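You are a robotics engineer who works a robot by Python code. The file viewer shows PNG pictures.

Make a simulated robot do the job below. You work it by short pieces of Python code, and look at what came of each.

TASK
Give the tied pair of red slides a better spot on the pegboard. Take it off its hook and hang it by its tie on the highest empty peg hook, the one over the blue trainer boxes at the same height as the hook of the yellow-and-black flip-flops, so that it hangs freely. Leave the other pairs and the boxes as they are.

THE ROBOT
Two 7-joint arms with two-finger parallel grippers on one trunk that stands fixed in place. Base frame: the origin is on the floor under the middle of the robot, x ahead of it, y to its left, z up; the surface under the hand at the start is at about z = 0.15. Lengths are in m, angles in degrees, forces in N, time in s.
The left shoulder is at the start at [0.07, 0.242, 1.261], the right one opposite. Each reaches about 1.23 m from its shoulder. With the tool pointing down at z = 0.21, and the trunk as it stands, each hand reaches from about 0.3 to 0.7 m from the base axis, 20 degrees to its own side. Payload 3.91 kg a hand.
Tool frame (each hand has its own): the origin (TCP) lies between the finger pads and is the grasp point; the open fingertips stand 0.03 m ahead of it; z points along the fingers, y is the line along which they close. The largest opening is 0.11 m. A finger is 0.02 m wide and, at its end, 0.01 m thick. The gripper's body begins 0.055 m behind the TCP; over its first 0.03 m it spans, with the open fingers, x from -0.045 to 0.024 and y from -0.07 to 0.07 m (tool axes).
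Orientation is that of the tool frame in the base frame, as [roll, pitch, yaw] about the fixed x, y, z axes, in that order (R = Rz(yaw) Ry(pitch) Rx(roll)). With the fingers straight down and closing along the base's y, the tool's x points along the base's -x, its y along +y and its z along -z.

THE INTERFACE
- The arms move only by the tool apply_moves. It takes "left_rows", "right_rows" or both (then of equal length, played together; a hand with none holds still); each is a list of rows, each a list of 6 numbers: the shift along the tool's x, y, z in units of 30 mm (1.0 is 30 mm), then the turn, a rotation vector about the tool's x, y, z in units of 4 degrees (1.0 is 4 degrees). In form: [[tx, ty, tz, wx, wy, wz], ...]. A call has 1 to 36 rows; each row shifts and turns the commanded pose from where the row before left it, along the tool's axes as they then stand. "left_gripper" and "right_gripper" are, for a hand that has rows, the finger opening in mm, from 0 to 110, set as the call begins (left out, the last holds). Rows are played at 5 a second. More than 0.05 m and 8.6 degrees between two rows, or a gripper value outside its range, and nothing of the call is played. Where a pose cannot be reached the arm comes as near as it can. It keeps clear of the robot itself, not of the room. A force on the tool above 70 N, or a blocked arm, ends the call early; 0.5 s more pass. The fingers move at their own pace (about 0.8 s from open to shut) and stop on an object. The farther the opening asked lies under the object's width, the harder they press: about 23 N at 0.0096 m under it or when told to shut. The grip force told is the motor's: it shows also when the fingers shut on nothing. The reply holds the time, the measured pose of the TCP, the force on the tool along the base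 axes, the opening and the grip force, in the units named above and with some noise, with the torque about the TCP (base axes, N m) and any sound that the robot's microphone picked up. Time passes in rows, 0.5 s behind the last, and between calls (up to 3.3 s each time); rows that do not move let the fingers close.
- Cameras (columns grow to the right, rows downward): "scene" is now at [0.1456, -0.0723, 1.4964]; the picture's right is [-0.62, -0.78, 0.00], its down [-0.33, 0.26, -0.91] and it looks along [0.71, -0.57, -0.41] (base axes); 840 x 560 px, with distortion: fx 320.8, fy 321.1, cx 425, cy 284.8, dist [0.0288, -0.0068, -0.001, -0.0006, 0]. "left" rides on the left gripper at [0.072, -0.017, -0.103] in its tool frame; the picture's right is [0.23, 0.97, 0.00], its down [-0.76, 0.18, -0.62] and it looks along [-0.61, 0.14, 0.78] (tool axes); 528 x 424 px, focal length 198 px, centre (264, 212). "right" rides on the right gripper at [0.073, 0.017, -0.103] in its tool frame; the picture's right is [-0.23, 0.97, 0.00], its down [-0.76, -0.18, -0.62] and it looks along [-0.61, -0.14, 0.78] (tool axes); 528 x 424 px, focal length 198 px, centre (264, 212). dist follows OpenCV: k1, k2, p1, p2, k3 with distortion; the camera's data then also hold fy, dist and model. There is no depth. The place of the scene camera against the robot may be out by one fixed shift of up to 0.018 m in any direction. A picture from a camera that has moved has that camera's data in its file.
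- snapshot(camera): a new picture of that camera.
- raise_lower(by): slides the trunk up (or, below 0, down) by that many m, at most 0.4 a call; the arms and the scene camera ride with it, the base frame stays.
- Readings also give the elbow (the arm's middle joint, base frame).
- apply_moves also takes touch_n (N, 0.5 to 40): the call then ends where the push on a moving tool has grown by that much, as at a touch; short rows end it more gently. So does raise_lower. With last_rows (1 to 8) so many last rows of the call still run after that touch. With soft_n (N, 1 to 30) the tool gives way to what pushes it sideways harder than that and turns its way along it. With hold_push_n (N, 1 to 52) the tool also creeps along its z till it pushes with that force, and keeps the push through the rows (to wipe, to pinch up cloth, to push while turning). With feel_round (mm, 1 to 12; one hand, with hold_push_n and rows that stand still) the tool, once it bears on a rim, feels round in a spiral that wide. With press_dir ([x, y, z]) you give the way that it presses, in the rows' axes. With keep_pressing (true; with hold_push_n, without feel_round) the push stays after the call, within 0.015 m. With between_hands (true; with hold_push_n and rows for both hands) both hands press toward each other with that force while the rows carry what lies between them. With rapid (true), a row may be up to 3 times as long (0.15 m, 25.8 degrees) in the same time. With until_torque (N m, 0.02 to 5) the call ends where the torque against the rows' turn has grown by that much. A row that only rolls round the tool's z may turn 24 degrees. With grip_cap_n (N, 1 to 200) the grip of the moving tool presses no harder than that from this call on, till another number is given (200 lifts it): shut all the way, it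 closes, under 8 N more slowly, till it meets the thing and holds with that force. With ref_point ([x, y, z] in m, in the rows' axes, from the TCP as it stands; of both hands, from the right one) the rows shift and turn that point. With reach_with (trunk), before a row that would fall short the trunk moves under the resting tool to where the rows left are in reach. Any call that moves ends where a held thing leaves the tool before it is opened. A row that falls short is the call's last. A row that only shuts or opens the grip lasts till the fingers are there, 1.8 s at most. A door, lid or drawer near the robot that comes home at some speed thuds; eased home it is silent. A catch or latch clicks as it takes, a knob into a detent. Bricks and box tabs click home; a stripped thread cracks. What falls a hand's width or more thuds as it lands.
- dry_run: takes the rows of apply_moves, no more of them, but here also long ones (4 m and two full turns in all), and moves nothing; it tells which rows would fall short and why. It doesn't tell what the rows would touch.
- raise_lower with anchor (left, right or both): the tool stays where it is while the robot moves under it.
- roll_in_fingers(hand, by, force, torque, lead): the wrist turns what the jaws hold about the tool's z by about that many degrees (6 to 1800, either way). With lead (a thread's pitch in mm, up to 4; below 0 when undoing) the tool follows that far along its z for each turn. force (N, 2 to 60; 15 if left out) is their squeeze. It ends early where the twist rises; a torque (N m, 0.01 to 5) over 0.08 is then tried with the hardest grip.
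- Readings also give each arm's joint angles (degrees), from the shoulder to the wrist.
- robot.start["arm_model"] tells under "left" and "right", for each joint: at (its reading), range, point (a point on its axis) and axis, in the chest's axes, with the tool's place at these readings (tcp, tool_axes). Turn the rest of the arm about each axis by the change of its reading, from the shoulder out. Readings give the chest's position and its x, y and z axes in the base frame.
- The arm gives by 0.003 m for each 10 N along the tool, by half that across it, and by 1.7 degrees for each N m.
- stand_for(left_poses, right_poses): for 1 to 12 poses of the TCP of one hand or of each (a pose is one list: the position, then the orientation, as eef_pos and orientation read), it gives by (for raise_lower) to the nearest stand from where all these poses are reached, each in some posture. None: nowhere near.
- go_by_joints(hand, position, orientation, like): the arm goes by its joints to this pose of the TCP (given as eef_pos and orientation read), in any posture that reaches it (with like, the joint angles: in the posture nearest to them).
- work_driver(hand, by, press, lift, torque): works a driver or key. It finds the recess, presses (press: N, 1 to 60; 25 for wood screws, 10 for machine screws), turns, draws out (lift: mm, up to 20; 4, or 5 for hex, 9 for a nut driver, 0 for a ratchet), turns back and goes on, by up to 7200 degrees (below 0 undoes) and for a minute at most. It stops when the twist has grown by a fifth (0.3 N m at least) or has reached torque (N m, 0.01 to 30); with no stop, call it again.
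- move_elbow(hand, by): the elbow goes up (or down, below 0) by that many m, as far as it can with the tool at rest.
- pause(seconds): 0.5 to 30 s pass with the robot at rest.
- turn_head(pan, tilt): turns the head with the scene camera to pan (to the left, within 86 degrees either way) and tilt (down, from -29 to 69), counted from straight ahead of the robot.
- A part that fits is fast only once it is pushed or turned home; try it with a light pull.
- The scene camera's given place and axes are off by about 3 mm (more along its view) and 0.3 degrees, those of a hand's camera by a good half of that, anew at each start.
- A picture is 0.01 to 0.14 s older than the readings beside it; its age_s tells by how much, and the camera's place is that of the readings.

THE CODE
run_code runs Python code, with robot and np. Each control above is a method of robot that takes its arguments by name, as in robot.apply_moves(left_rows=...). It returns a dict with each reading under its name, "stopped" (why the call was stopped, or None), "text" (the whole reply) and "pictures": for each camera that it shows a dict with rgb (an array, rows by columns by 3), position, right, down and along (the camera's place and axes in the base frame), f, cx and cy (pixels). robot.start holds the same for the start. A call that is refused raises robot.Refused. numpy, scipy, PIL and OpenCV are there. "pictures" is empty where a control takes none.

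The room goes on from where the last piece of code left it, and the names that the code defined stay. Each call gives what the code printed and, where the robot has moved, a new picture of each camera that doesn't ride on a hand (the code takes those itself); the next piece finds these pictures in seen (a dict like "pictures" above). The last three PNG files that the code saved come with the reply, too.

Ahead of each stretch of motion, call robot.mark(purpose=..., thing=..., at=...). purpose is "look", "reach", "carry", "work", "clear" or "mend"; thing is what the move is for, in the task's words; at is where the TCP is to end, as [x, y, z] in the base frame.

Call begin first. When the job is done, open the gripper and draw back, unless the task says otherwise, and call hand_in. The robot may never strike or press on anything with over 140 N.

Request:
begin()

```text
The code runs in /workdir/runs/start0.
t: 0.0
left_eef_pos: [0.7397, -0.0213, 1.5098]
left_orientation: [179.9, -0.1, -179.8]
left_contact_force: [0.5, 0.1, 0.2]
left_wrist_torque: [-0.02, 0.0, -0.01]
left_grip_width: 0.1099
left_finger_force: 0.0
left_joint angles: [116.8, 20.3, -79.0, 81.7, -66.6, 112.2, -111.4]
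left_elbow: [0.531, 0.3962, 1.4995]
right_eef_pos: [0.4267, -0.4803, 1.5519]
right_orientation: [179.9, -0.1, -180.0]
right_contact_force: [-0.4, -0.1, 0.2]
right_wrist_torque: [-0.03, -0.01, 0.0]
right_grip_width: 0.11
right_finger_force: 0.1
right_joint angles: [20.5, 125.4, 15.8, 112.6, 137.7, -106.9, 28.5]
right_elbow: [-0.0109, -0.6784, 1.5742]
trunk travel left (down, up): [-0.706, 0.234]
chest position: [0.0086, -0.004, 1.259]
chest axes: [[1.0, 0.0002, -0.0069], [-0.0002, 1.0, 0.0031], [0.0069, -0.0031, 1.0]]
head pan, tilt: [-38.4, 24.0]
at 0 s; pictures: scene
```

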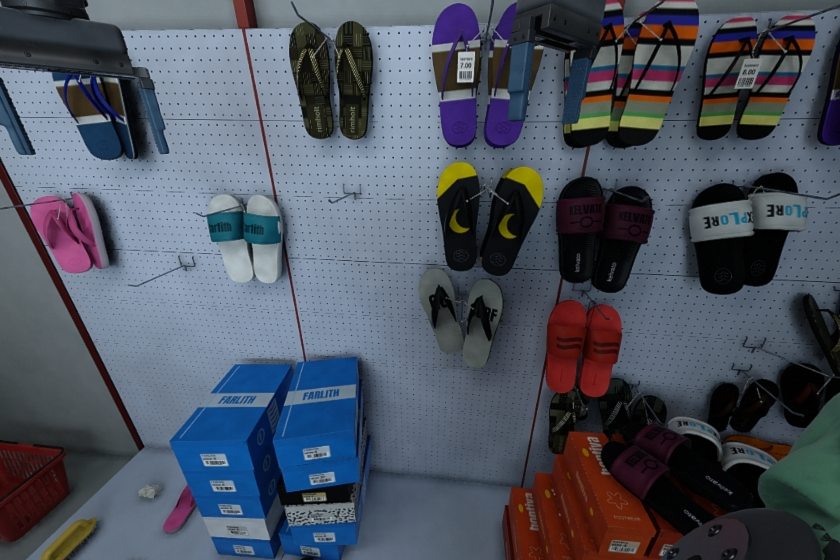

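```python
from PIL import Image
import cv2, json
print(robot.start.keys())
print(robot.start['arm_model'])
P0={}
for c in ['scene','left','right']:
    r=robot.snapshot(camera=c)
    p=r['pictures'][c]; P0[c]=p
    print(c,{k:v for k,v in p.items() if k!='rgb'})
def crop(p,box,s,name):
    im=Image.fromarray(p['rgb']).crop(box); im=im.resize((im.width*s,im.height*s),Image.BICUBIC); im.save(name)
crop(P0['scene'],(510,260,670,420),6,'a.png')
crop(P0['left'],(0,0,528,424),2,'b.png')
crop(P0['right'],(0,0,528,424),2,'c.png')
```

```text
dict_keys(['stopped', 'text', 't', 'left_eef_pos', 'left_orientation', 'left_contact_force', 'left_wrist_torque', 'left_grip_width', 'left_finger_force', 'left_joint angles', 'left_elbow', 'right_eef_pos', 'right_orientation', 'right_contact_force', 'right_wrist_torque', 'right_grip_width', 'right_finger_force', 'right_joint angles', 'right_elbow', 'trunk travel left (down, up)', 'chest position', 'chest axes', 'head pan, tilt', 'pictures', 'arm_model'])
{'left': {'at': [116.8, 20.29, -79.01, 81.7, -66.62, 112.16, -111.41], 'range': [[-66.0, 170.0], [-23.0, 147.0], [-147.0, 147.0], [2.0, 144.0], [-164.0, 164.0], [-115.0, 115.0], [-172.0, 172.0]], 'point': [[0.0613, 0.1598, 0.0007], [0.0613, 0.2464, 0.0004], [0.1966, 0.3029, 0.0698], [0.5205, 0.4005, 0.2438], [0.6033, 0.2809, 0.3195], [0.7166, -0.011, 0.4506], [0.7174, -0.0113, 0.3956]], 'axis': [[0.0, -1.0, 0.0031], [-0.4571, 0.0028, 0.8894], [-0.8342, -0.3481, -0.4277], [0.5075, -0.1814, -0.8424], [-0.3339, 0.8598, -0.3863], [0.9305, 0.3661, 0.0107], [-0.0136, 0.0052, 0.9999]], 'slides': [False, False, False, False, False, False, False], 'tcp': [0.7192, -0.012, 0.2606], 'tool_axes': [[-0.9999, -0.0011, -0.0136], [-0.0011, 1.0, -0.0053], [0.0136, -0.0052, -0.9999]]}, 'right': {'at': [20.47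, 125.36, 15.77, 112.56, 137.66, -106.88, 28.51], 'range': [[-66.0, 170.0], [-23.0, 147.0], [-147.0, 147.0], [2.0, 144.0], [-164.0, 164.0], [-115.0, 115.0], [-172.0, 172.0]], 'point': [[0.0613, -0.1519, 0.0016], [0.0613, -0.2386, 0.0019], [0.0278, -0.3706, 0.0901], [-0.0197, -0.6728, 0.3161], [0.1185, -0.6251, 0.3903], [0.4025, -0.4693, 0.4917], [0.4032, -0.4695, 0.4367]], 'axis': [[0.0, -1.0, 0.0031], [-0.9344, -0.0011, -0.3561], [-0.2061, -0.8138, 0.5433], [-0.5334, 0.559, 0.6348], [0.8367, 0.4591, 0.2988], [0.4781, -0.8783, 0.0107], [0.0129, -0.0052, -0.9999]], 'slides': [False, False, False, False, False, False, False], 'tcp': [0.405, -0.4702, 0.3018], 'tool_axes': [[-0.9999, -0.001, -0.0129], [-0.0009, 1.0, -0.0052], [0.0129, -0.0052, -0.9999]]}}
scene {'position': array([ 0.1456, -0.0723,  1.4964]), 'right': array([-0.6216, -0.7833,  0.0019]), 'down': array([-0.3254,  0.2561, -0.9102]), 'along': array([ 0.7126, -0.5664, -0.4141]), 'f': 320.8, 'cx': 425.0, 'cy': 284.8, 'fy': 321.1, 'dist': array([ 0.0288, -0.0068, -0.001 , -0.0006,  0.    ]), 'model': 'radial', 'age_s': 0.027}
left {'position': array([ 0.6684, -0.0384,  1.6133]), 'right': array([-0.2296,  0.9733,  0.0011]), 'down': array([0.7618, 0.179 , 0.6226]), 'along': array([ 0.6058,  0.1438, -0.7826]), 'f': 198.4, 'cx': 264.0, 'cy': 212.0, 'age_s': 0.045}
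right {'position': array([ 0.3529, -0.4631,  1.6558]), 'right': array([0.2258, 0.9742, 0.001 ]), 'down': array([ 0.7612, -0.177 ,  0.6239]), 'along': array([ 0.6079, -0.1401, -0.7815]), 'f': 198.4, 'cx': 264.0, 'cy': 212.0, 'age_s': 0.025}
at 0 s; pictures: a.png, b.png, c.png
```

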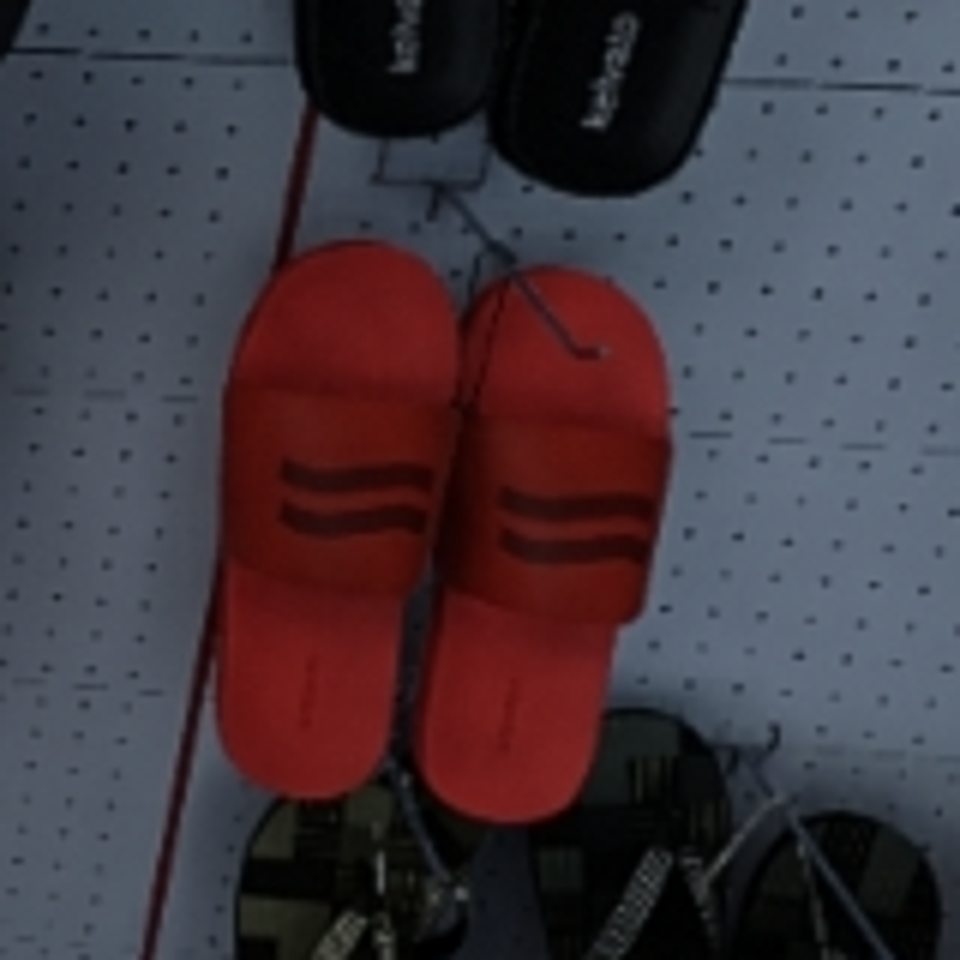

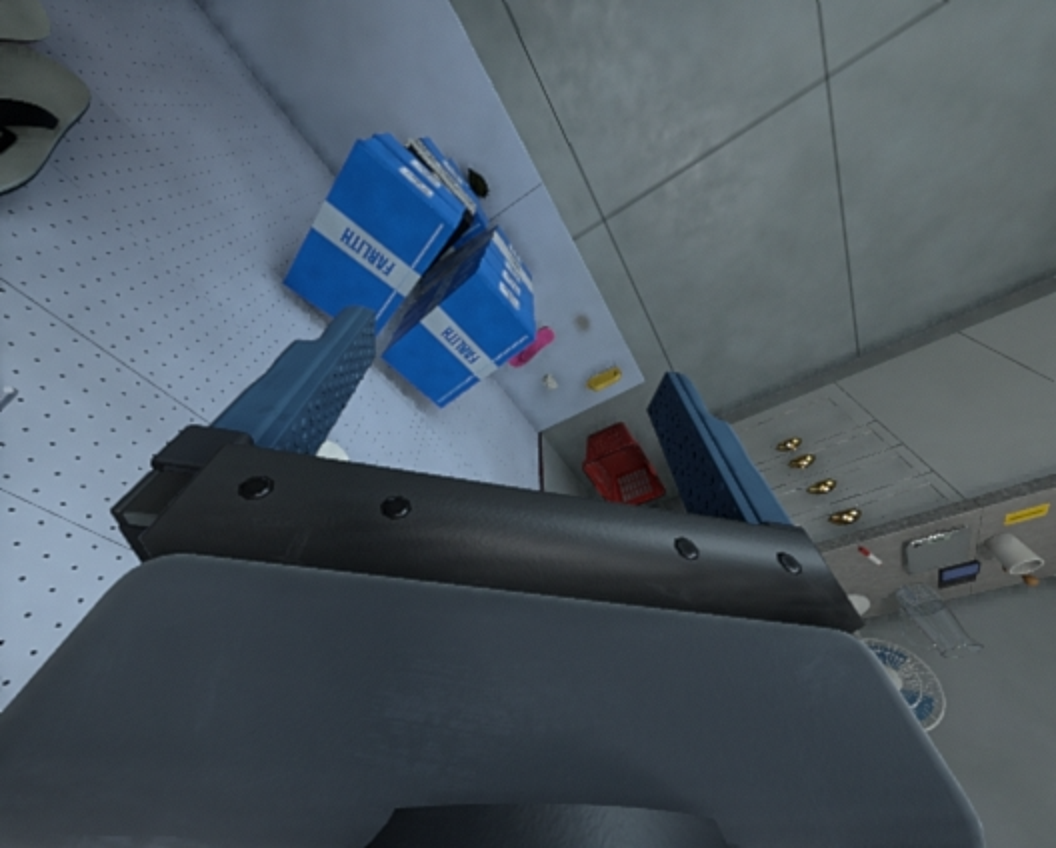

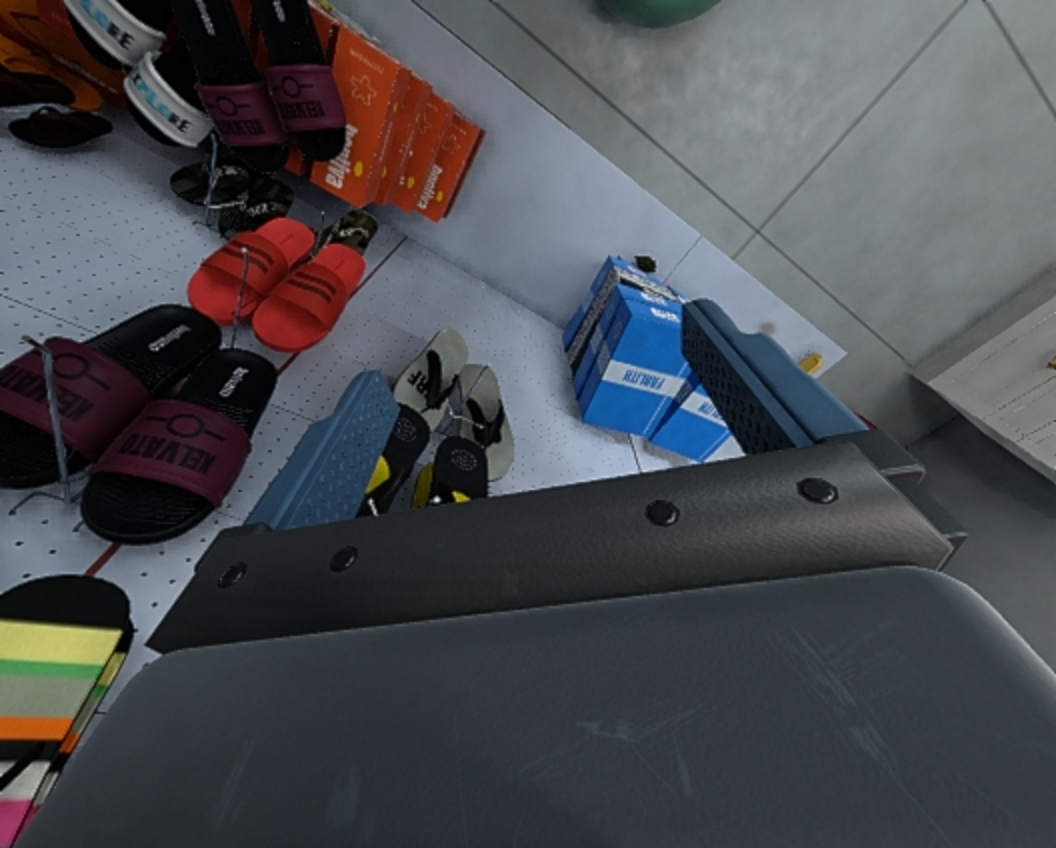

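```python
def snap(c,n=6):
    ps=[robot.snapshot(camera=c)['pictures'][c] for i in range(n)]
    p=dict(ps[-1]); p['rgb']=np.mean([q['rgb'].astype(float) for q in ps],0).round().astype(np.uint8)
    for k in ['position','right','down','along']: p[k]=np.mean([q[k] for q in ps],0)
    return p
def Kof(p): return np.array([[p['f'],0,p['cx']],[0,p.get('fy',p['f']),p['cy']],[0,0,1.]])
def ray(p,u,v):
    if 'dist' in p:
        x,y=cv2.undistortPoints(np.array([[[u,v]]],float),Kof(p),np.array(p['dist'],float)).ravel()
    else: x,y=(u-p['cx'])/p['f'],(v-p['cy'])/p['f']
    d=x*p['right']+y*p['down']+p['along']; return np.array(p['position']),d/np.linalg.norm(d)
def proj(p,X):
    X=np.atleast_2d(X)-p['position']; c=np.stack([X@p['right'],X@p['down'],X@p['along']],1)
    uv,_=cv2.projectPoints(c,np.zeros(3),np.zeros(3),Kof(p),np.array(p.get('dist',np.zeros(5)),float)); return uv.reshape(-1,2)
def tri(*obs):
    A=np.zeros((3,3));b=np.zeros(3);rs=[ray(*o) for o in obs]
    for o,d in rs:
        M=np.eye(3)-np.outer(d,d);A+=M;b+=M@o
    X=np.linalg.solve(A,b)
    return X,[round(float(np.linalg.norm(np.cross(X-o,d))),4) for o,d in rs]
from PIL import ImageDraw
def crop(p,box,s,name,gam=1.0,pts=None,grid=10):
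    a=(255*(p['rgb']/255.)**gam).astype(np.uint8)
    im=Image.fromarray(a).crop(box); im=im.resize((int(im.width*s),int(im.height*s)),Image.BICUBIC)
    d=ImageDraw.Draw(im)
    if grid:
        for u in range((box[0]+grid-1)//grid*grid,box[2],grid):
            x=(u-box[0]+.5)*s; d.line([x,0,x,8],fill='yellow'); d.text((x+2,8),str(u),fill='yellow')
        for v in range((box[1]+grid-1)//grid*grid,box[3],grid):
            y=(v-box[1]+.5)*s; d.line([0,y,8,y],fill='yellow'); d.text((10,y-5),str(v),fill='yellow')
    if pts is not None:
        for u,v in pts:
            x=(u-box[0]+.5)*s;y=(v-box[1]+.5)*s; d.ellipse([x-3,y-3,x+3,y+3],outline='lime')
    im.save(name)
np.set_printoptions(precision=4,suppress=True)
S0=snap('scene');R0=snap('right');L0=snap('left')
crop(S0,(545,275,635,365),11,'a.png',0.6)
crop(R0,(80,95,190,195),10,'b.png',0.7)
crop(S0,(310,165,380,220),14,'c.png',0.8)
```

```text
at 0 s; pictures: a.png, b.png, c.png
```

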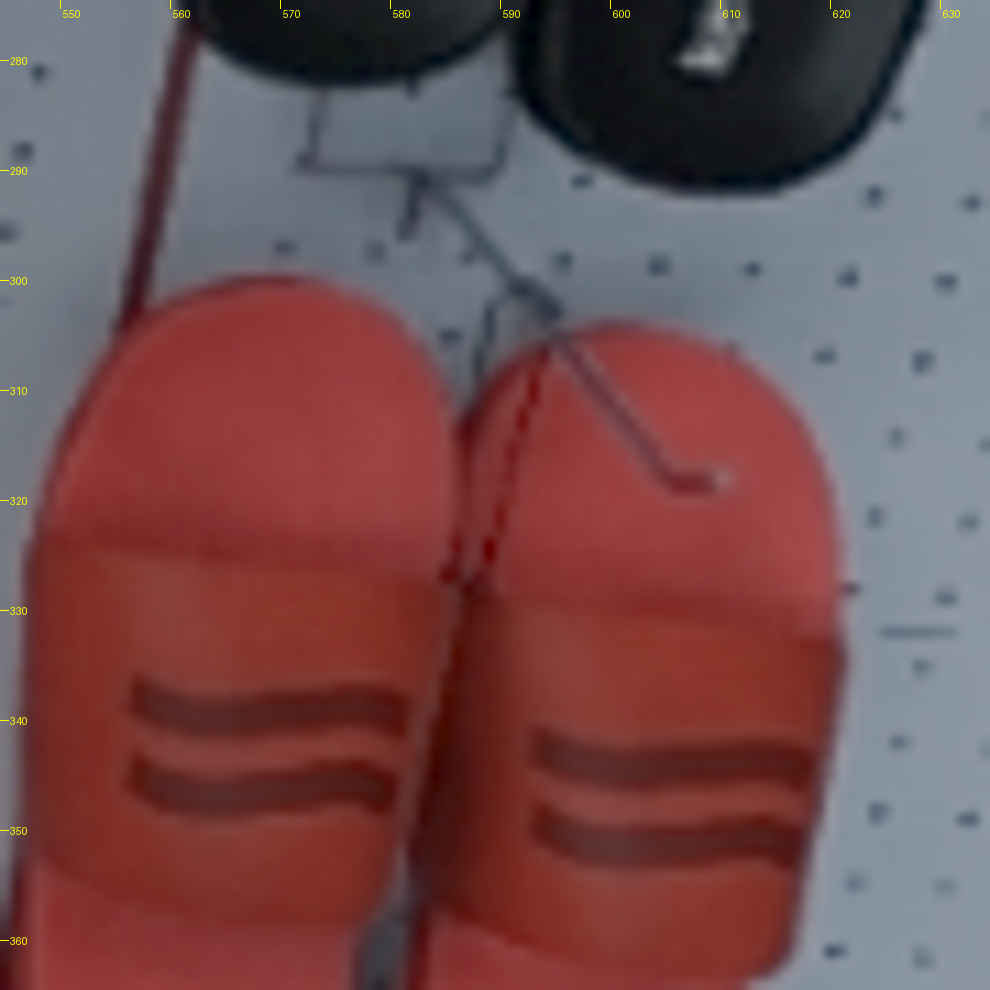

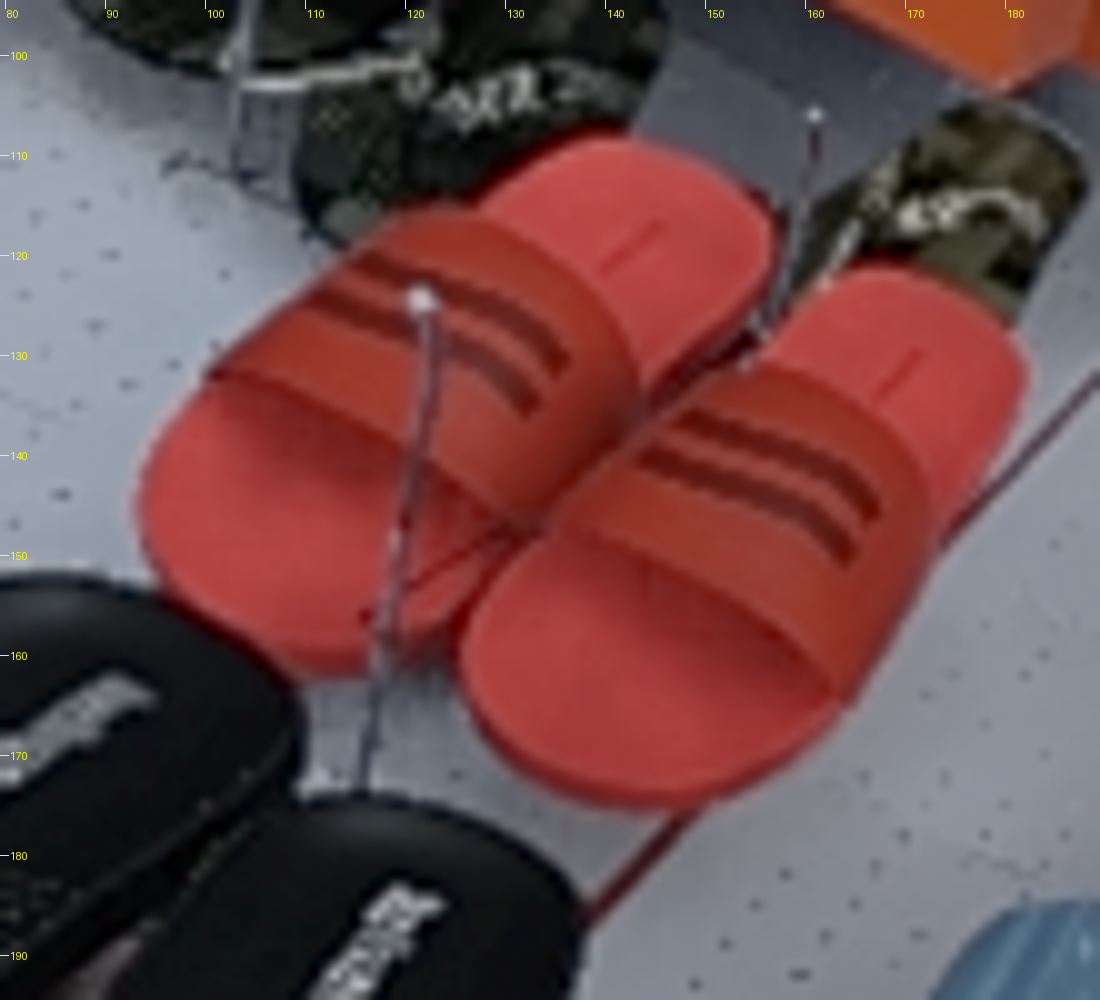

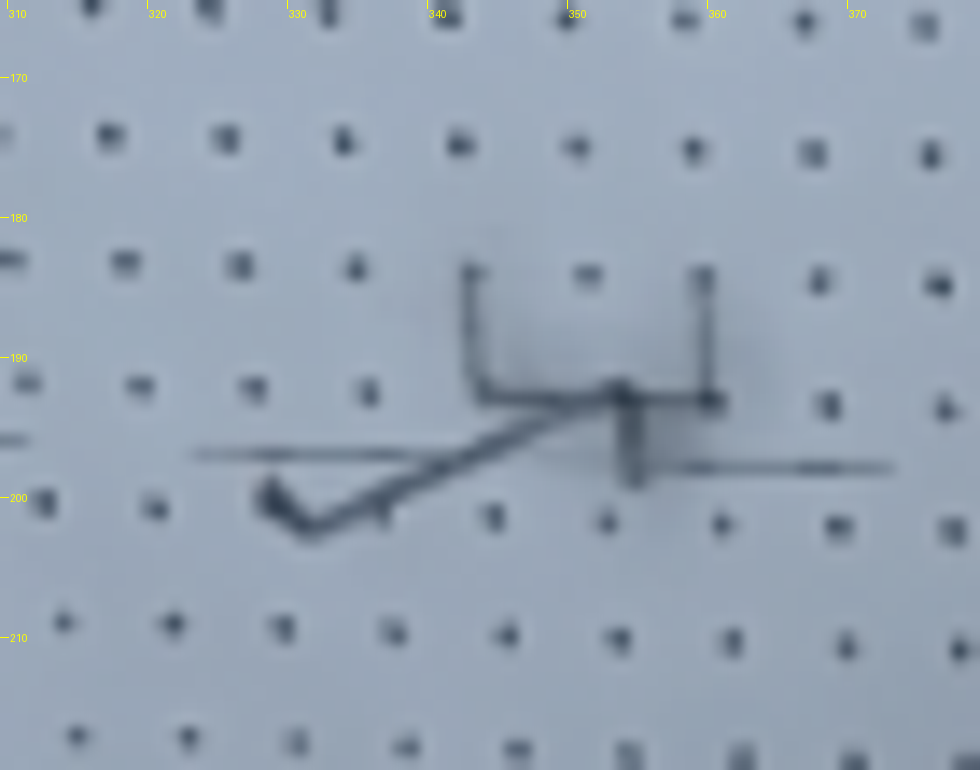

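```python
F={'tip':((610,318),(121.5,124.3)),'looptop':((592,301),(118,156.5)),'knot':((586.5,327.5),(131.5,147.5)),
'Lstripe1L':((556.8,337.5),(164.5,150)),'Lstripe2L':((556.5,344.5),(167,145.5)),'Rstripe1L':((593,342),(132.8,135)),'Rstripe2L':((593.2,349.2),(135.8,131)),
'Lstripe1R':((581.5,339.5),(143,139.5)),'Rstripe1R':((618,344.5),(110,124)),'LstrapcornerL':((548,322.5),(164,164.5)),'RstrapcornerR':((620.5,332.5),(100,132.5))}
for k,(a,b) in F.items(): print(k,*tri((S0,*a),(R0,*b)))
crop(S0,(280,130,560,400),4,'a.png',0.8,grid=20)
crop(R0,(0,130,270,330),4,'b.png',0.8,grid=20)
crop(L0,(0,100,180,330),5,'c.png',0.8,grid=20)
```

```text
tip [ 0.4104 -0.8758  1.0838] [0.0018, 0.0018]
looptop [ 0.4914 -0.955   1.0735] [0.0009, 0.0009]
knot [ 0.4953 -0.9684  0.9784] [0.0021, 0.0021]
Lstripe1L [ 0.5318 -0.8704  0.9643] [0.0032, 0.0032]
Lstripe2L [ 0.524  -0.8626  0.9472] [0.0025, 0.0025]
Rstripe1L [ 0.4642 -0.9592  0.947 ] [0.0018, 0.0018]
Rstripe2L [ 0.4572 -0.9538  0.9278] [0.0021, 0.0021]
Lstripe1R [ 0.4838 -0.9255  0.9594] [0.0017, 0.0017]
Rstripe1R [ 0.4163 -1.0166  0.9397] [0.0009, 0.0009]
LstrapcornerL [ 0.5736 -0.8852  0.9898] [0.0026, 0.0026]
RstrapcornerR [ 0.4301 -1.0534  0.9598] [0.0014, 0.0014]
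at 0 s; pictures: a.png, b.png, c.png
```

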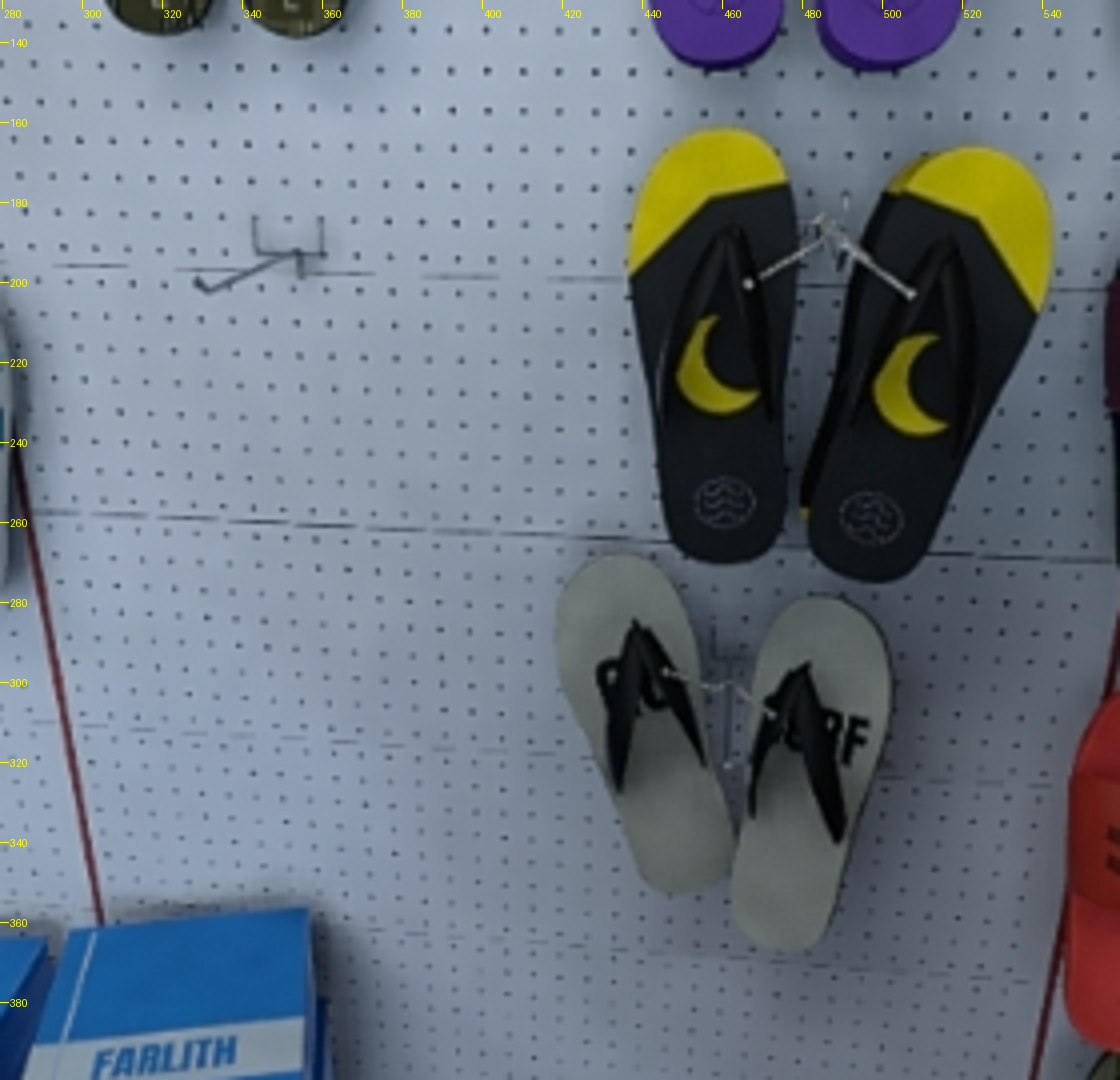

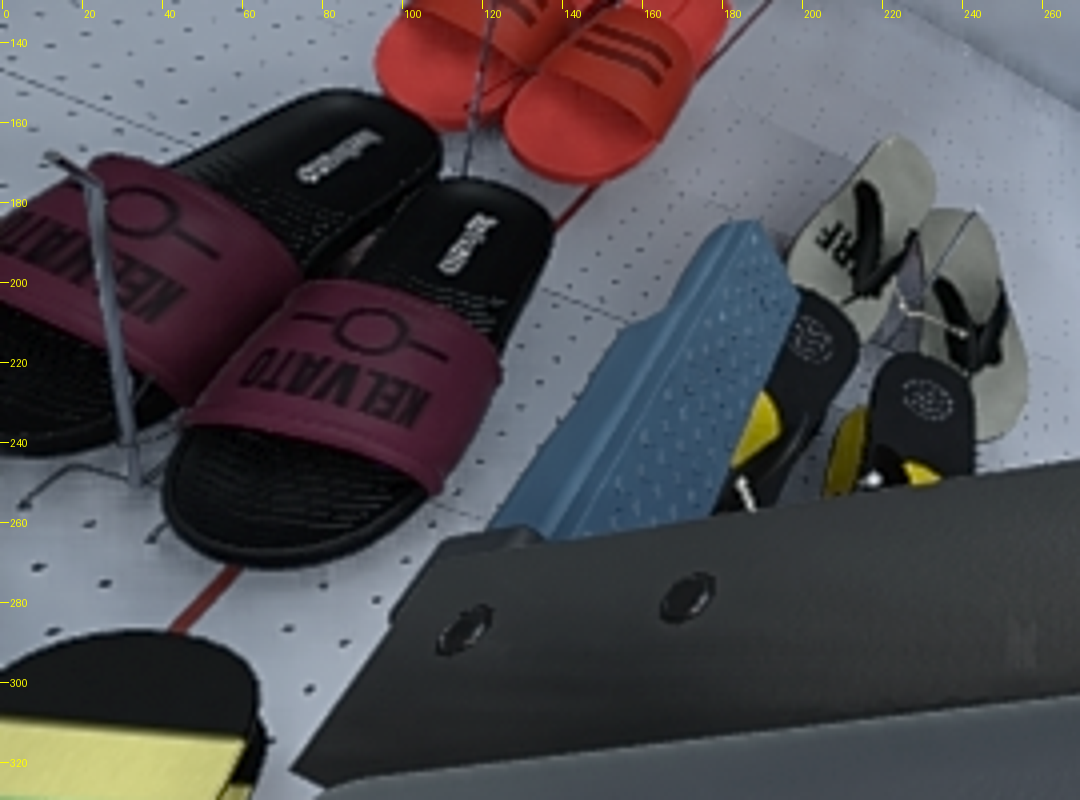

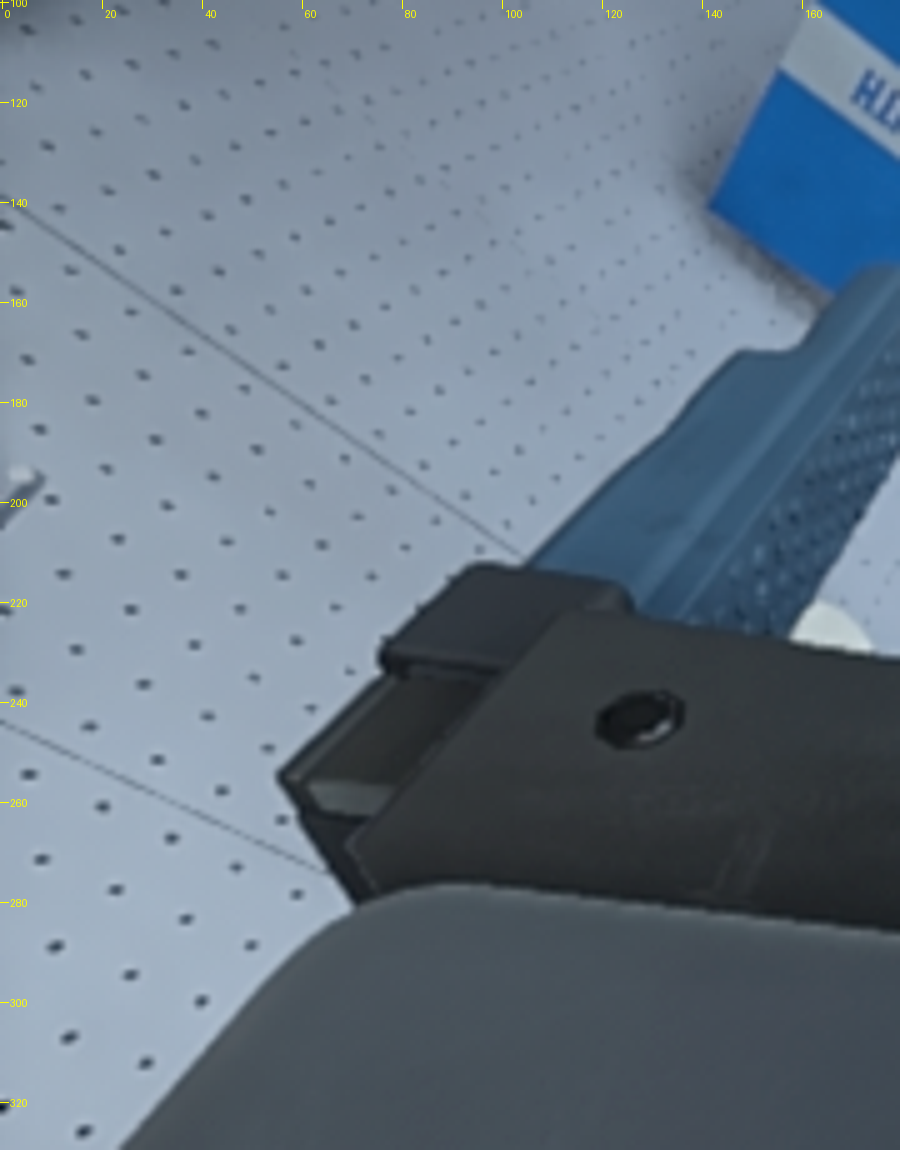

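```python
print('target tip',*tri((S0,328.8,200),(L0,4.2,194.8)))
from scipy import ndimage as ndi
from scipy.optimize import least_squares, minimize
def holes(p,box,thr=10,sig=0.8):
    g=p['rgb'].astype(float).mean(2); d=ndi.gaussian_filter(g,3)-ndi.gaussian_filter(g,sig)
    m=(d==ndi.maximum_filter(d,5))&(d>thr); out=[]
    for v,u in zip(*np.nonzero(m)):
        if box[0]<=u<box[2] and box[1]<=v<box[3]:
            w=np.clip(d[v-1:v+2,u-1:u+2],0,None); yy,xx=np.mgrid[-1:2,-1:2]
            out.append((u+(w*xx).sum()/w.sum(),v+(w*yy).sum()/w.sum()))
    return np.array(out)
H=np.vstack([holes(S0,(375,35,428,250),6),holes(S0,(290,205,410,340),5),holes(S0,(280,145,375,180),6)])
print(len(H))
D=np.array([ray(S0,*h)[1] for h in H]); o=S0['position']
best=[]
for yaw in np.arange(-55,-35,0.1):
    n=np.array([np.cos(np.radians(yaw)),np.sin(np.radians(yaw)),0]); l=np.array([-n[1],n[0],0])
    X=D/(D@n)[:,None]
    for dist in np.arange(0.8,1.05,0.002):
        s=abs(np.exp(2j*np.pi*(X@l)*dist/0.0254).mean())+abs(np.exp(2j*np.pi*X[:,2]*dist/0.0254).mean())
        best.append((s,yaw,dist,dist+o@n))
best.sort(reverse=True); print(np.array(best[:6]))
for p,boxes in [(L0,[(2,110,60,185),(12,205,55,300),(60,130,100,200)]),(R0,[(2,85,80,140),(2,260,35,284)])]:
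    H=np.vstack([holes(p,b,4) for b in boxes]); D=np.array([ray(p,*h)[1] for h in H]); o=p['position']; best=[]
    for yaw in np.arange(-55,-35,0.1):
        n=np.array([np.cos(np.radians(yaw)),np.sin(np.radians(yaw)),0]); l=np.array([-n[1],n[0],0])
        X=D/(D@n)[:,None]
        for dist in np.arange(0.4,0.75,0.001):
            s=abs(np.exp(2j*np.pi*(X@l)*dist/0.0254).mean())+abs(np.exp(2j*np.pi*X[:,2]*dist/0.0254).mean())
            best.append((s,yaw,dist,dist+o@n))
    best.sort(reverse=True); print(len(H));print(np.array(best[:4]))
```

```text
target tip [ 0.9257 -0.3895  1.3569] [0.0002, 0.0002]
500
[[  1.7399 -45.1      0.962    1.116 ]
 [  1.739  -45.       0.962    1.1161]
 [  1.7387 -45.3      0.96     1.1138]
 [  1.7378 -45.2      0.962    1.1159]
 [  1.7378 -44.9      0.964    1.1182]
 [  1.7377 -45.2      0.96     1.1139]]
121
[[  1.5283 -44.5      0.614    1.1177]
 [  1.5283 -44.4      0.613    1.1174]
 [  1.5282 -44.3      0.613    1.1182]
 [  1.5279 -44.6      0.614    1.1169]]
71
[[  1.8014 -45.       0.534    1.111 ]
 [  1.8013 -44.9      0.532    1.1089]
 [  1.8008 -44.9      0.533    1.1099]
 [  1.8007 -44.8      0.531    1.1077]]
at 0 s; pictures: none, as the robot has not moved
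```

```python
from scipy.spatial.transform import Rotation as Rot, Slerp
n=np.array([1,-1,0])/2**.5; l=np.array([1,1,0])/2**.5; up=np.array([0,0,1.])
Bm=np.stack([n,l,up],1)
def W(b): return Bm@np.array(b,float)
def B(w): return np.array(w)@Bm
def onplane(p,u,v,nn):
    o,d=ray(p,u,v); return B(o+d*(nn-o@n)/(d@n))
print('red base',onplane(S0,582.5,290.5,1.108),'tgt base',onplane(S0,353.8,192.6,1.108),'tgt prongs',onplane(S0,343,184,1.114),onplane(S0,359.8,184.3,1.114))
print('yellow',onplane(S0,490.7,178.5,1.114),onplane(S0,489,188,1.108),'other empty',onplane(S0,186,265,1.108))
for k,(a,b) in F.items(): print(k,B(tri((S0,*a),(R0,*b))[0]))
print(B([0.9257,-0.3895,1.3569]))
def Rtool(pitch,yaw=0,roll=0):
    R=np.stack([up,np.cross(n,up),n],1)
    return Rot.from_rotvec(up*np.radians(yaw)).as_matrix()@Rot.from_rotvec(-l*np.radians(pitch)).as_matrix()@R@Rot.from_rotvec([0,0,np.radians(roll)]).as_matrix()
def eul(R): return Rot.from_matrix(R).as_euler('xyz',degrees=True)
def pose(r,h='right'): return np.array(r[h+'_eef_pos']),Rot.from_euler('xyz',r[h+'_orientation'],degrees=True).as_matrix()
def rows_from(p0,R0_,path):
    rows=[];p,R=p0,R0_
    for q,Q in path:
        rows.append(list(R.T@(q-p)/0.03)+list(Rot.from_matrix(R.T@Q).as_rotvec(degrees=True)/4)); p,R=q,Q
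    return [[float(x) for x in r] for r in rows]
def line(p0,Ra,p1,Rb,N,ease=True):
    s=Slerp([0,1],Rot.from_matrix([Ra,Rb])); out=[]
    for i in range(1,N+1):
        t=i/N
        if ease: t=0.5*t+0.5*(3*t*t-2*t**3)
        out.append((p0+(p1-p0)*t,s(min(t,1)).as_matrix()))
    return out
p0,Ra=pose(robot.start); print(B(p0), Rtool(20))
rows=rows_from(p0,Ra,line(p0,Ra,W([0.84,-0.33,0.98]),Rtool(20),24))
print(robot.dry_run(right_rows=rows)['text'])
print(robot.stand_for(right_poses=[list(W(b))+list(eul(Rtool(20))) for b in [[0.84,-0.33,0.98],[1.01,-0.33,1.02],[0.86,0.38,1.3],[1.0,0.38,1.3]]])['text'])
crop(S0,(560,320,840,560),4,'a.png',0.7,grid=20)
crop(S0,(0,0,240,180),4,'b.png',0.7,grid=20)
crop(R0,(0,0,400,140),3,'c.png',0.7,grid=20)
```

```text
red base [ 1.108  -0.3311  1.0665] tgt base [1.108  0.3742 1.3486] tgt prongs [1.114  0.4068 1.3715] [1.114  0.3557 1.3717]
yellow [ 1.114  -0.0232  1.3936] [ 1.108  -0.0203  1.3688] other empty [1.108  0.9947 1.0894]
tip [ 0.9095 -0.3291  1.0838]
looptop [ 1.0227 -0.3278  1.0735]
knot [ 1.035  -0.3346  0.9784]
Lstripe1L [ 0.9915 -0.2394  0.9643]
Lstripe2L [ 0.9804 -0.2394  0.9472]
Rstripe1L [ 1.0065 -0.35    0.947 ]
Rstripe2L [ 0.9977 -0.3511  0.9278]
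Lstripe1R [ 0.9965 -0.3124  0.9594]
Rstripe1R [ 1.0132 -0.4244  0.9397]
LstrapcornerL [ 1.0316 -0.2204  0.9898]
RstrapcornerR [ 1.049  -0.4408  0.9598]
[0.93   0.3792 1.3569]
[ 0.6413 -0.0379  1.5519] [[-0.2418 -0.7071  0.6645]
 [ 0.2418 -0.7071 -0.6645]
 [ 0.9397 -0.      0.342 ]]
right hand would fall short: row 14 (row 14: joint 4 at its end (1 is at the shoulder); short by 0.011 m and 3.0 degrees; another posture of the arm reaches the last pose; with reach_with the robot looks for a place from which the rows are in reach)
by: 0.0
at 0 s; pictures: scene, a.png, b.png, c.png
```

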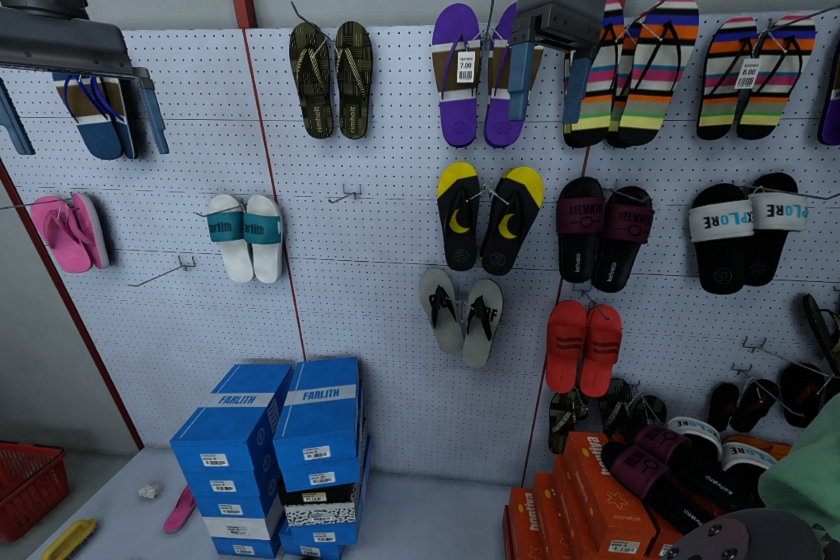

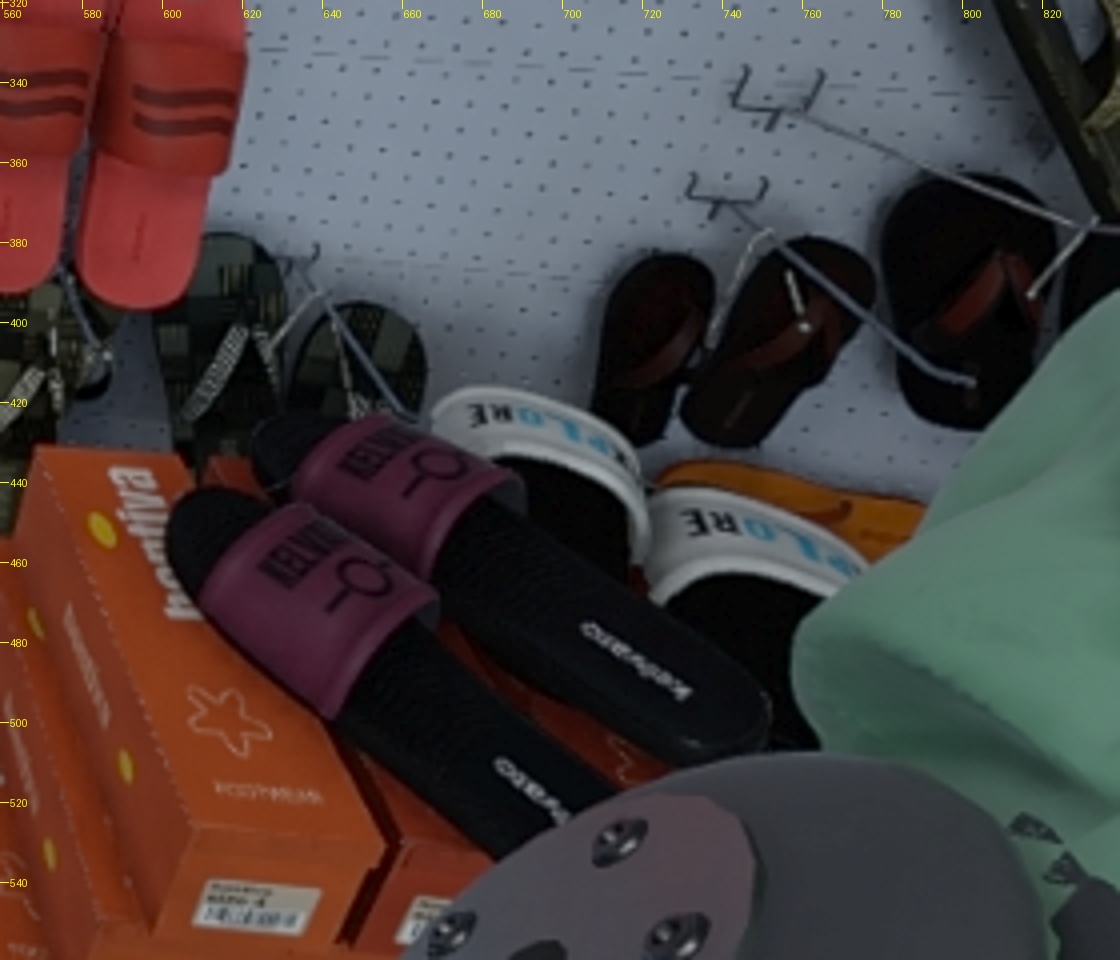

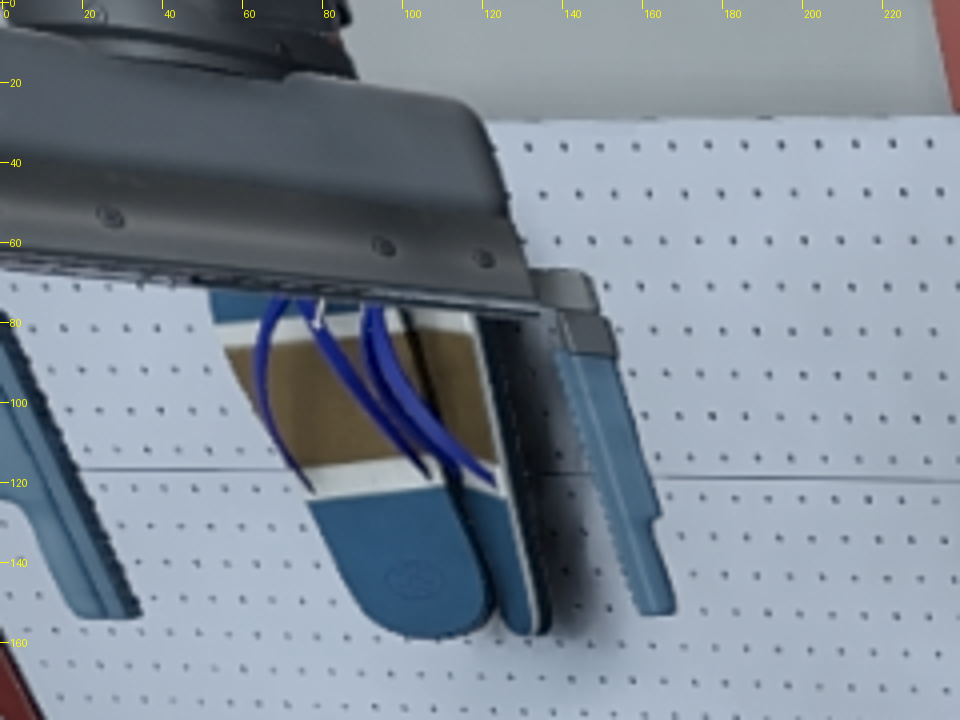

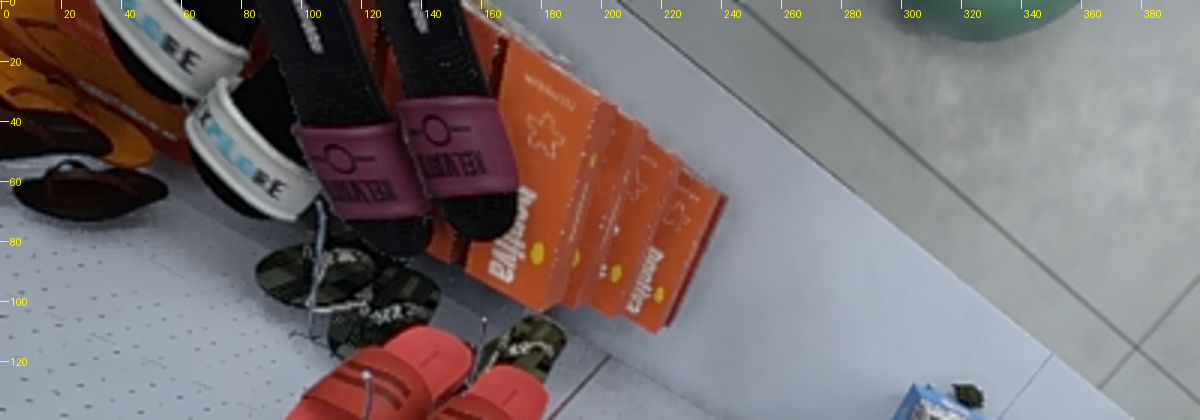

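```python
for uv in [(760,485),(800,440),(838,395),(820,520)]:
    o,d=ray(S0,*uv); print(uv)
    for s in [0.4,0.6,0.8,1.0,1.2,1.4]:
        X=o+d*s; print('  ',s,X,B(X),proj(R0,X)[0])
print('maroon logo',B(tri((S0,650,466),(R0,145,43))[0]),B(tri((S0,668.5,435.5),(R0,114,53))[0]))
print('star',B(tri((S0,616,499),(R0,181,44))[0]))
print('low hook tip',B(tri((S0,586,408.5),(R0,161,106))[0]))
print('grey hook tip',B(tri((S0,461.5,320.5),(R0,243,182))[0]))
print('yellow hook tip',B(tri((S0,487,187),(R0,217.5,249.5))[0]))
o,d=ray(R0,326,13)
for z in [0,0.2,0.4,0.6,0.8,1.0]: print(o+d*(z-o[2])/d[2])
AM=robot.start['arm_model']
def fk(q,h='right',r=robot.start):
    m=AM[h]; R=np.eye(3); t=np.zeros(3); pts=[]
    for i in range(7):
        a=np.array(m['axis'][i]); a=a/np.linalg.norm(a); p=np.array(m['point'][i]); pts.append(R@p+t)
        Q=Rot.from_rotvec(a*np.radians(q[i]-m['at'][i])).as_matrix()
        t=t+R@(p-Q@p); R=R@Q
    C=np.array(r['chest axes']).T; c=np.array(r['chest position'])
    return C@(R@np.array(m['tcp'])+t)+c, C@R@np.array(m['tool_axes']).T, np.array(pts)@C.T+c
q0=np.array(robot.start['right_joint angles']); print(fk(q0))
```

```text
(760, 485)
   0.4 [ 0.1147 -0.3837  1.2473] [ 0.3525 -0.1902  1.2473] [ 292.1046 -334.7987]
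   0.6 [ 0.0993 -0.5394  1.1227] [ 0.4517 -0.3112  1.1227] [ 167.9986 -159.9947]
   0.8 [ 0.0839 -0.6951  0.9982] [ 0.5508 -0.4322  0.9982] [115.0528 -85.4202]
   1.0 [ 0.0684 -0.8509  0.8736] [ 0.65   -0.5533  0.8736] [ 85.7009 -44.0779]
   1.2 [ 0.053  -1.0066  0.749 ] [ 0.7492 -0.6743  0.749 ] [ 67.0456 -17.8018]
   1.4 [ 0.0376 -1.1623  0.6245] [ 0.8484 -0.7953  0.6245] [54.141   0.3744]
(800, 440)
   0.4 [ 0.1078 -0.4094  1.2844] [ 0.3657 -0.2132  1.2844] [ 259.0169 -422.5742]
   0.6 [ 0.0889 -0.5779  1.1783] [ 0.4715 -0.3458  1.1783] [ 114.8874 -203.0595]
   0.8 [ 0.07   -0.7464  1.0723] [ 0.5773 -0.4783  1.0723] [  55.3332 -112.3561]
   1.0 [ 0.0511 -0.9149  0.9663] [ 0.6831 -0.6108  0.9663] [ 22.798  -62.8038]
   1.2 [ 0.0322 -1.0835  0.8603] [ 0.7889 -0.7434  0.8603] [  2.2944 -31.5759]
   1.4 [ 0.0133 -1.252   0.7542] [ 0.8947 -0.8759  0.7542] [-11.8101 -10.0942]
(838, 395)
   0.4 [ 0.1025 -0.4294  1.3213] [ 0.3761 -0.2311  1.3213] [ 218.421  -557.5761]
   0.6 [ 0.081  -0.6079  1.2338] [ 0.4871 -0.3726  1.2338] [  46.1987 -265.3472]
   0.8 [ 0.0595 -0.7864  1.1462] [ 0.5981 -0.514   1.1462] [ -21.6606 -150.2027]
   1.0 [ 0.0379 -0.965   1.0587] [ 0.7092 -0.6555  1.0587] [-57.9607 -88.6083]
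   1.2 [ 0.0164 -1.1435  0.9712] [ 0.8202 -0.797   0.9712] [-80.5638 -50.2551]
   1.4 [-0.0051 -1.322   0.8836] [ 0.9312 -0.9384  0.8836] [-95.9919 -24.0766]
(820, 520)
   0.4 [ 0.0837 -0.3804  1.2489] [ 0.3282 -0.2098  1.2489] [ 290.9066 -445.9337]
   0.6 [ 0.0528 -0.5345  1.1252] [ 0.4153 -0.3406  1.1252] [ 151.0953 -235.9203]
   0.8 [ 0.0219 -0.6885  1.0015] [ 0.5023 -0.4714  1.0015] [  92.6872 -148.1843]
   1.0 [-0.0091 -0.8426  0.8778] [ 0.5894 -0.6022  0.8778] [  60.6186 -100.0134]
   1.2 [-0.04   -0.9967  0.754 ] [ 0.6765 -0.733   0.754 ] [ 40.3507 -69.5686]
   1.4 [-0.0709 -1.1507  0.6303] [ 0.7635 -0.8639  0.6303] [ 26.3821 -48.586 ]
maroon logo [ 0.7719 -0.4464  0.7445] [ 0.8511 -0.523   0.7699]
star [ 0.7159 -0.3561  0.6867]
low hook tip [ 0.9403 -0.347   0.7526]
grey hook tip [0.9105 0.042  1.0509]
yellow hook tip [0.8742 0.002  1.4022]
[ 0.2528 -0.0608  0.    ]
[ 0.2649 -0.1094  0.2   ]
[ 0.277 -0.158  0.4  ]
[ 0.2891 -0.2066  0.6   ]
[ 0.3012 -0.2552  0.8   ]
[ 0.3133 -0.3038  1.    ]
(array([ 0.4153, -0.4746,  1.5568]), array([[-1.    , -0.002 ,  0.0059],
       [-0.002 ,  1.    , -0.0028],
       [-0.0059, -0.0028, -1.    ]]), array([[ 0.0699, -0.1559,  1.2597],
       [ 0.07  , -0.2426,  1.2597],
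       [ 0.037 , -0.3748,  1.3478],
       [-0.0091, -0.6775,  1.5734],
       [ 0.1296, -0.6299,  1.6468],
       [ 0.4141, -0.4741,  1.7467],
       [ 0.4144, -0.4742,  1.6917]]))
at 0 s; pictures: none, as the robot has not moved
```

```python
robot.mark(purpose='look',thing='red slides and the room beside them',at=list(map(float,robot.start['right_eef_pos'])))
r=robot.turn_head(pan=-70,tilt=24); print(r['text'])
S1=snap('scene'); print({k:v for k,v in S1.items() if k!='rgb'})
u,v=proj(S1,W([1.03,-0.33,0.99]))[0].astype(int); print(u,v)
crop(S1,(u-50,v-45,u+50,v+70),9,'a.png',0.6)
```

```text
t: 1.4
left_eef_pos: [0.7399, -0.0215, 1.5093]
left_orientation: [179.9, -0.2, -179.8]
left_contact_force: [0.0, -0.3, 0.2]
left_wrist_torque: [0.03, 0.01, 0.03]
left_grip_width: 0.1099
left_finger_force: 0.0
left_joint angles: [116.8, 20.3, -79.0, 81.7, -66.6, 112.2, -111.4]
left_elbow: [0.531, 0.3962, 1.4995]
right_eef_pos: [0.4267, -0.4807, 1.5519]
right_orientation: [179.9, -0.1, -180.0]
right_contact_force: [-0.2, -0.2, 0.7]
right_wrist_torque: [0.0, 0.02, -0.03]
right_grip_width: 0.11
right_finger_force: 0.1
right_joint angles: [20.4, 125.3, 15.8, 112.5, 137.7, -106.9, 28.5]
right_elbow: [-0.0109, -0.6784, 1.5742]
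trunk travel left (down, up): [-0.706, 0.234]
chest position: [0.0086, -0.004, 1.259]
chest axes: [[1.0, 0.0, -0.0069], [0.0, 1.0, 0.0031], [0.0069, -0.0031, 1.0]]
head pan, tilt: [-70.1, 24.0]
{'position': array([ 0.0974, -0.107 ,  1.4966]), 'right': array([-0.9402, -0.3407,  0.0054]), 'down': array([-0.1451,  0.3858, -0.9111]), 'along': array([ 0.3083, -0.8573, -0.4122]), 'f': 320.8, 'cx': 425.0, 'cy': 284.8, 'fy': 321.1, 'dist': array([ 0.0288, -0.0068, -0.001 , -0.0006,  0.    ]), 'model': 'radial', 'age_s': 0.028}
399 307
at 1 s; pictures: scene, a.png
```

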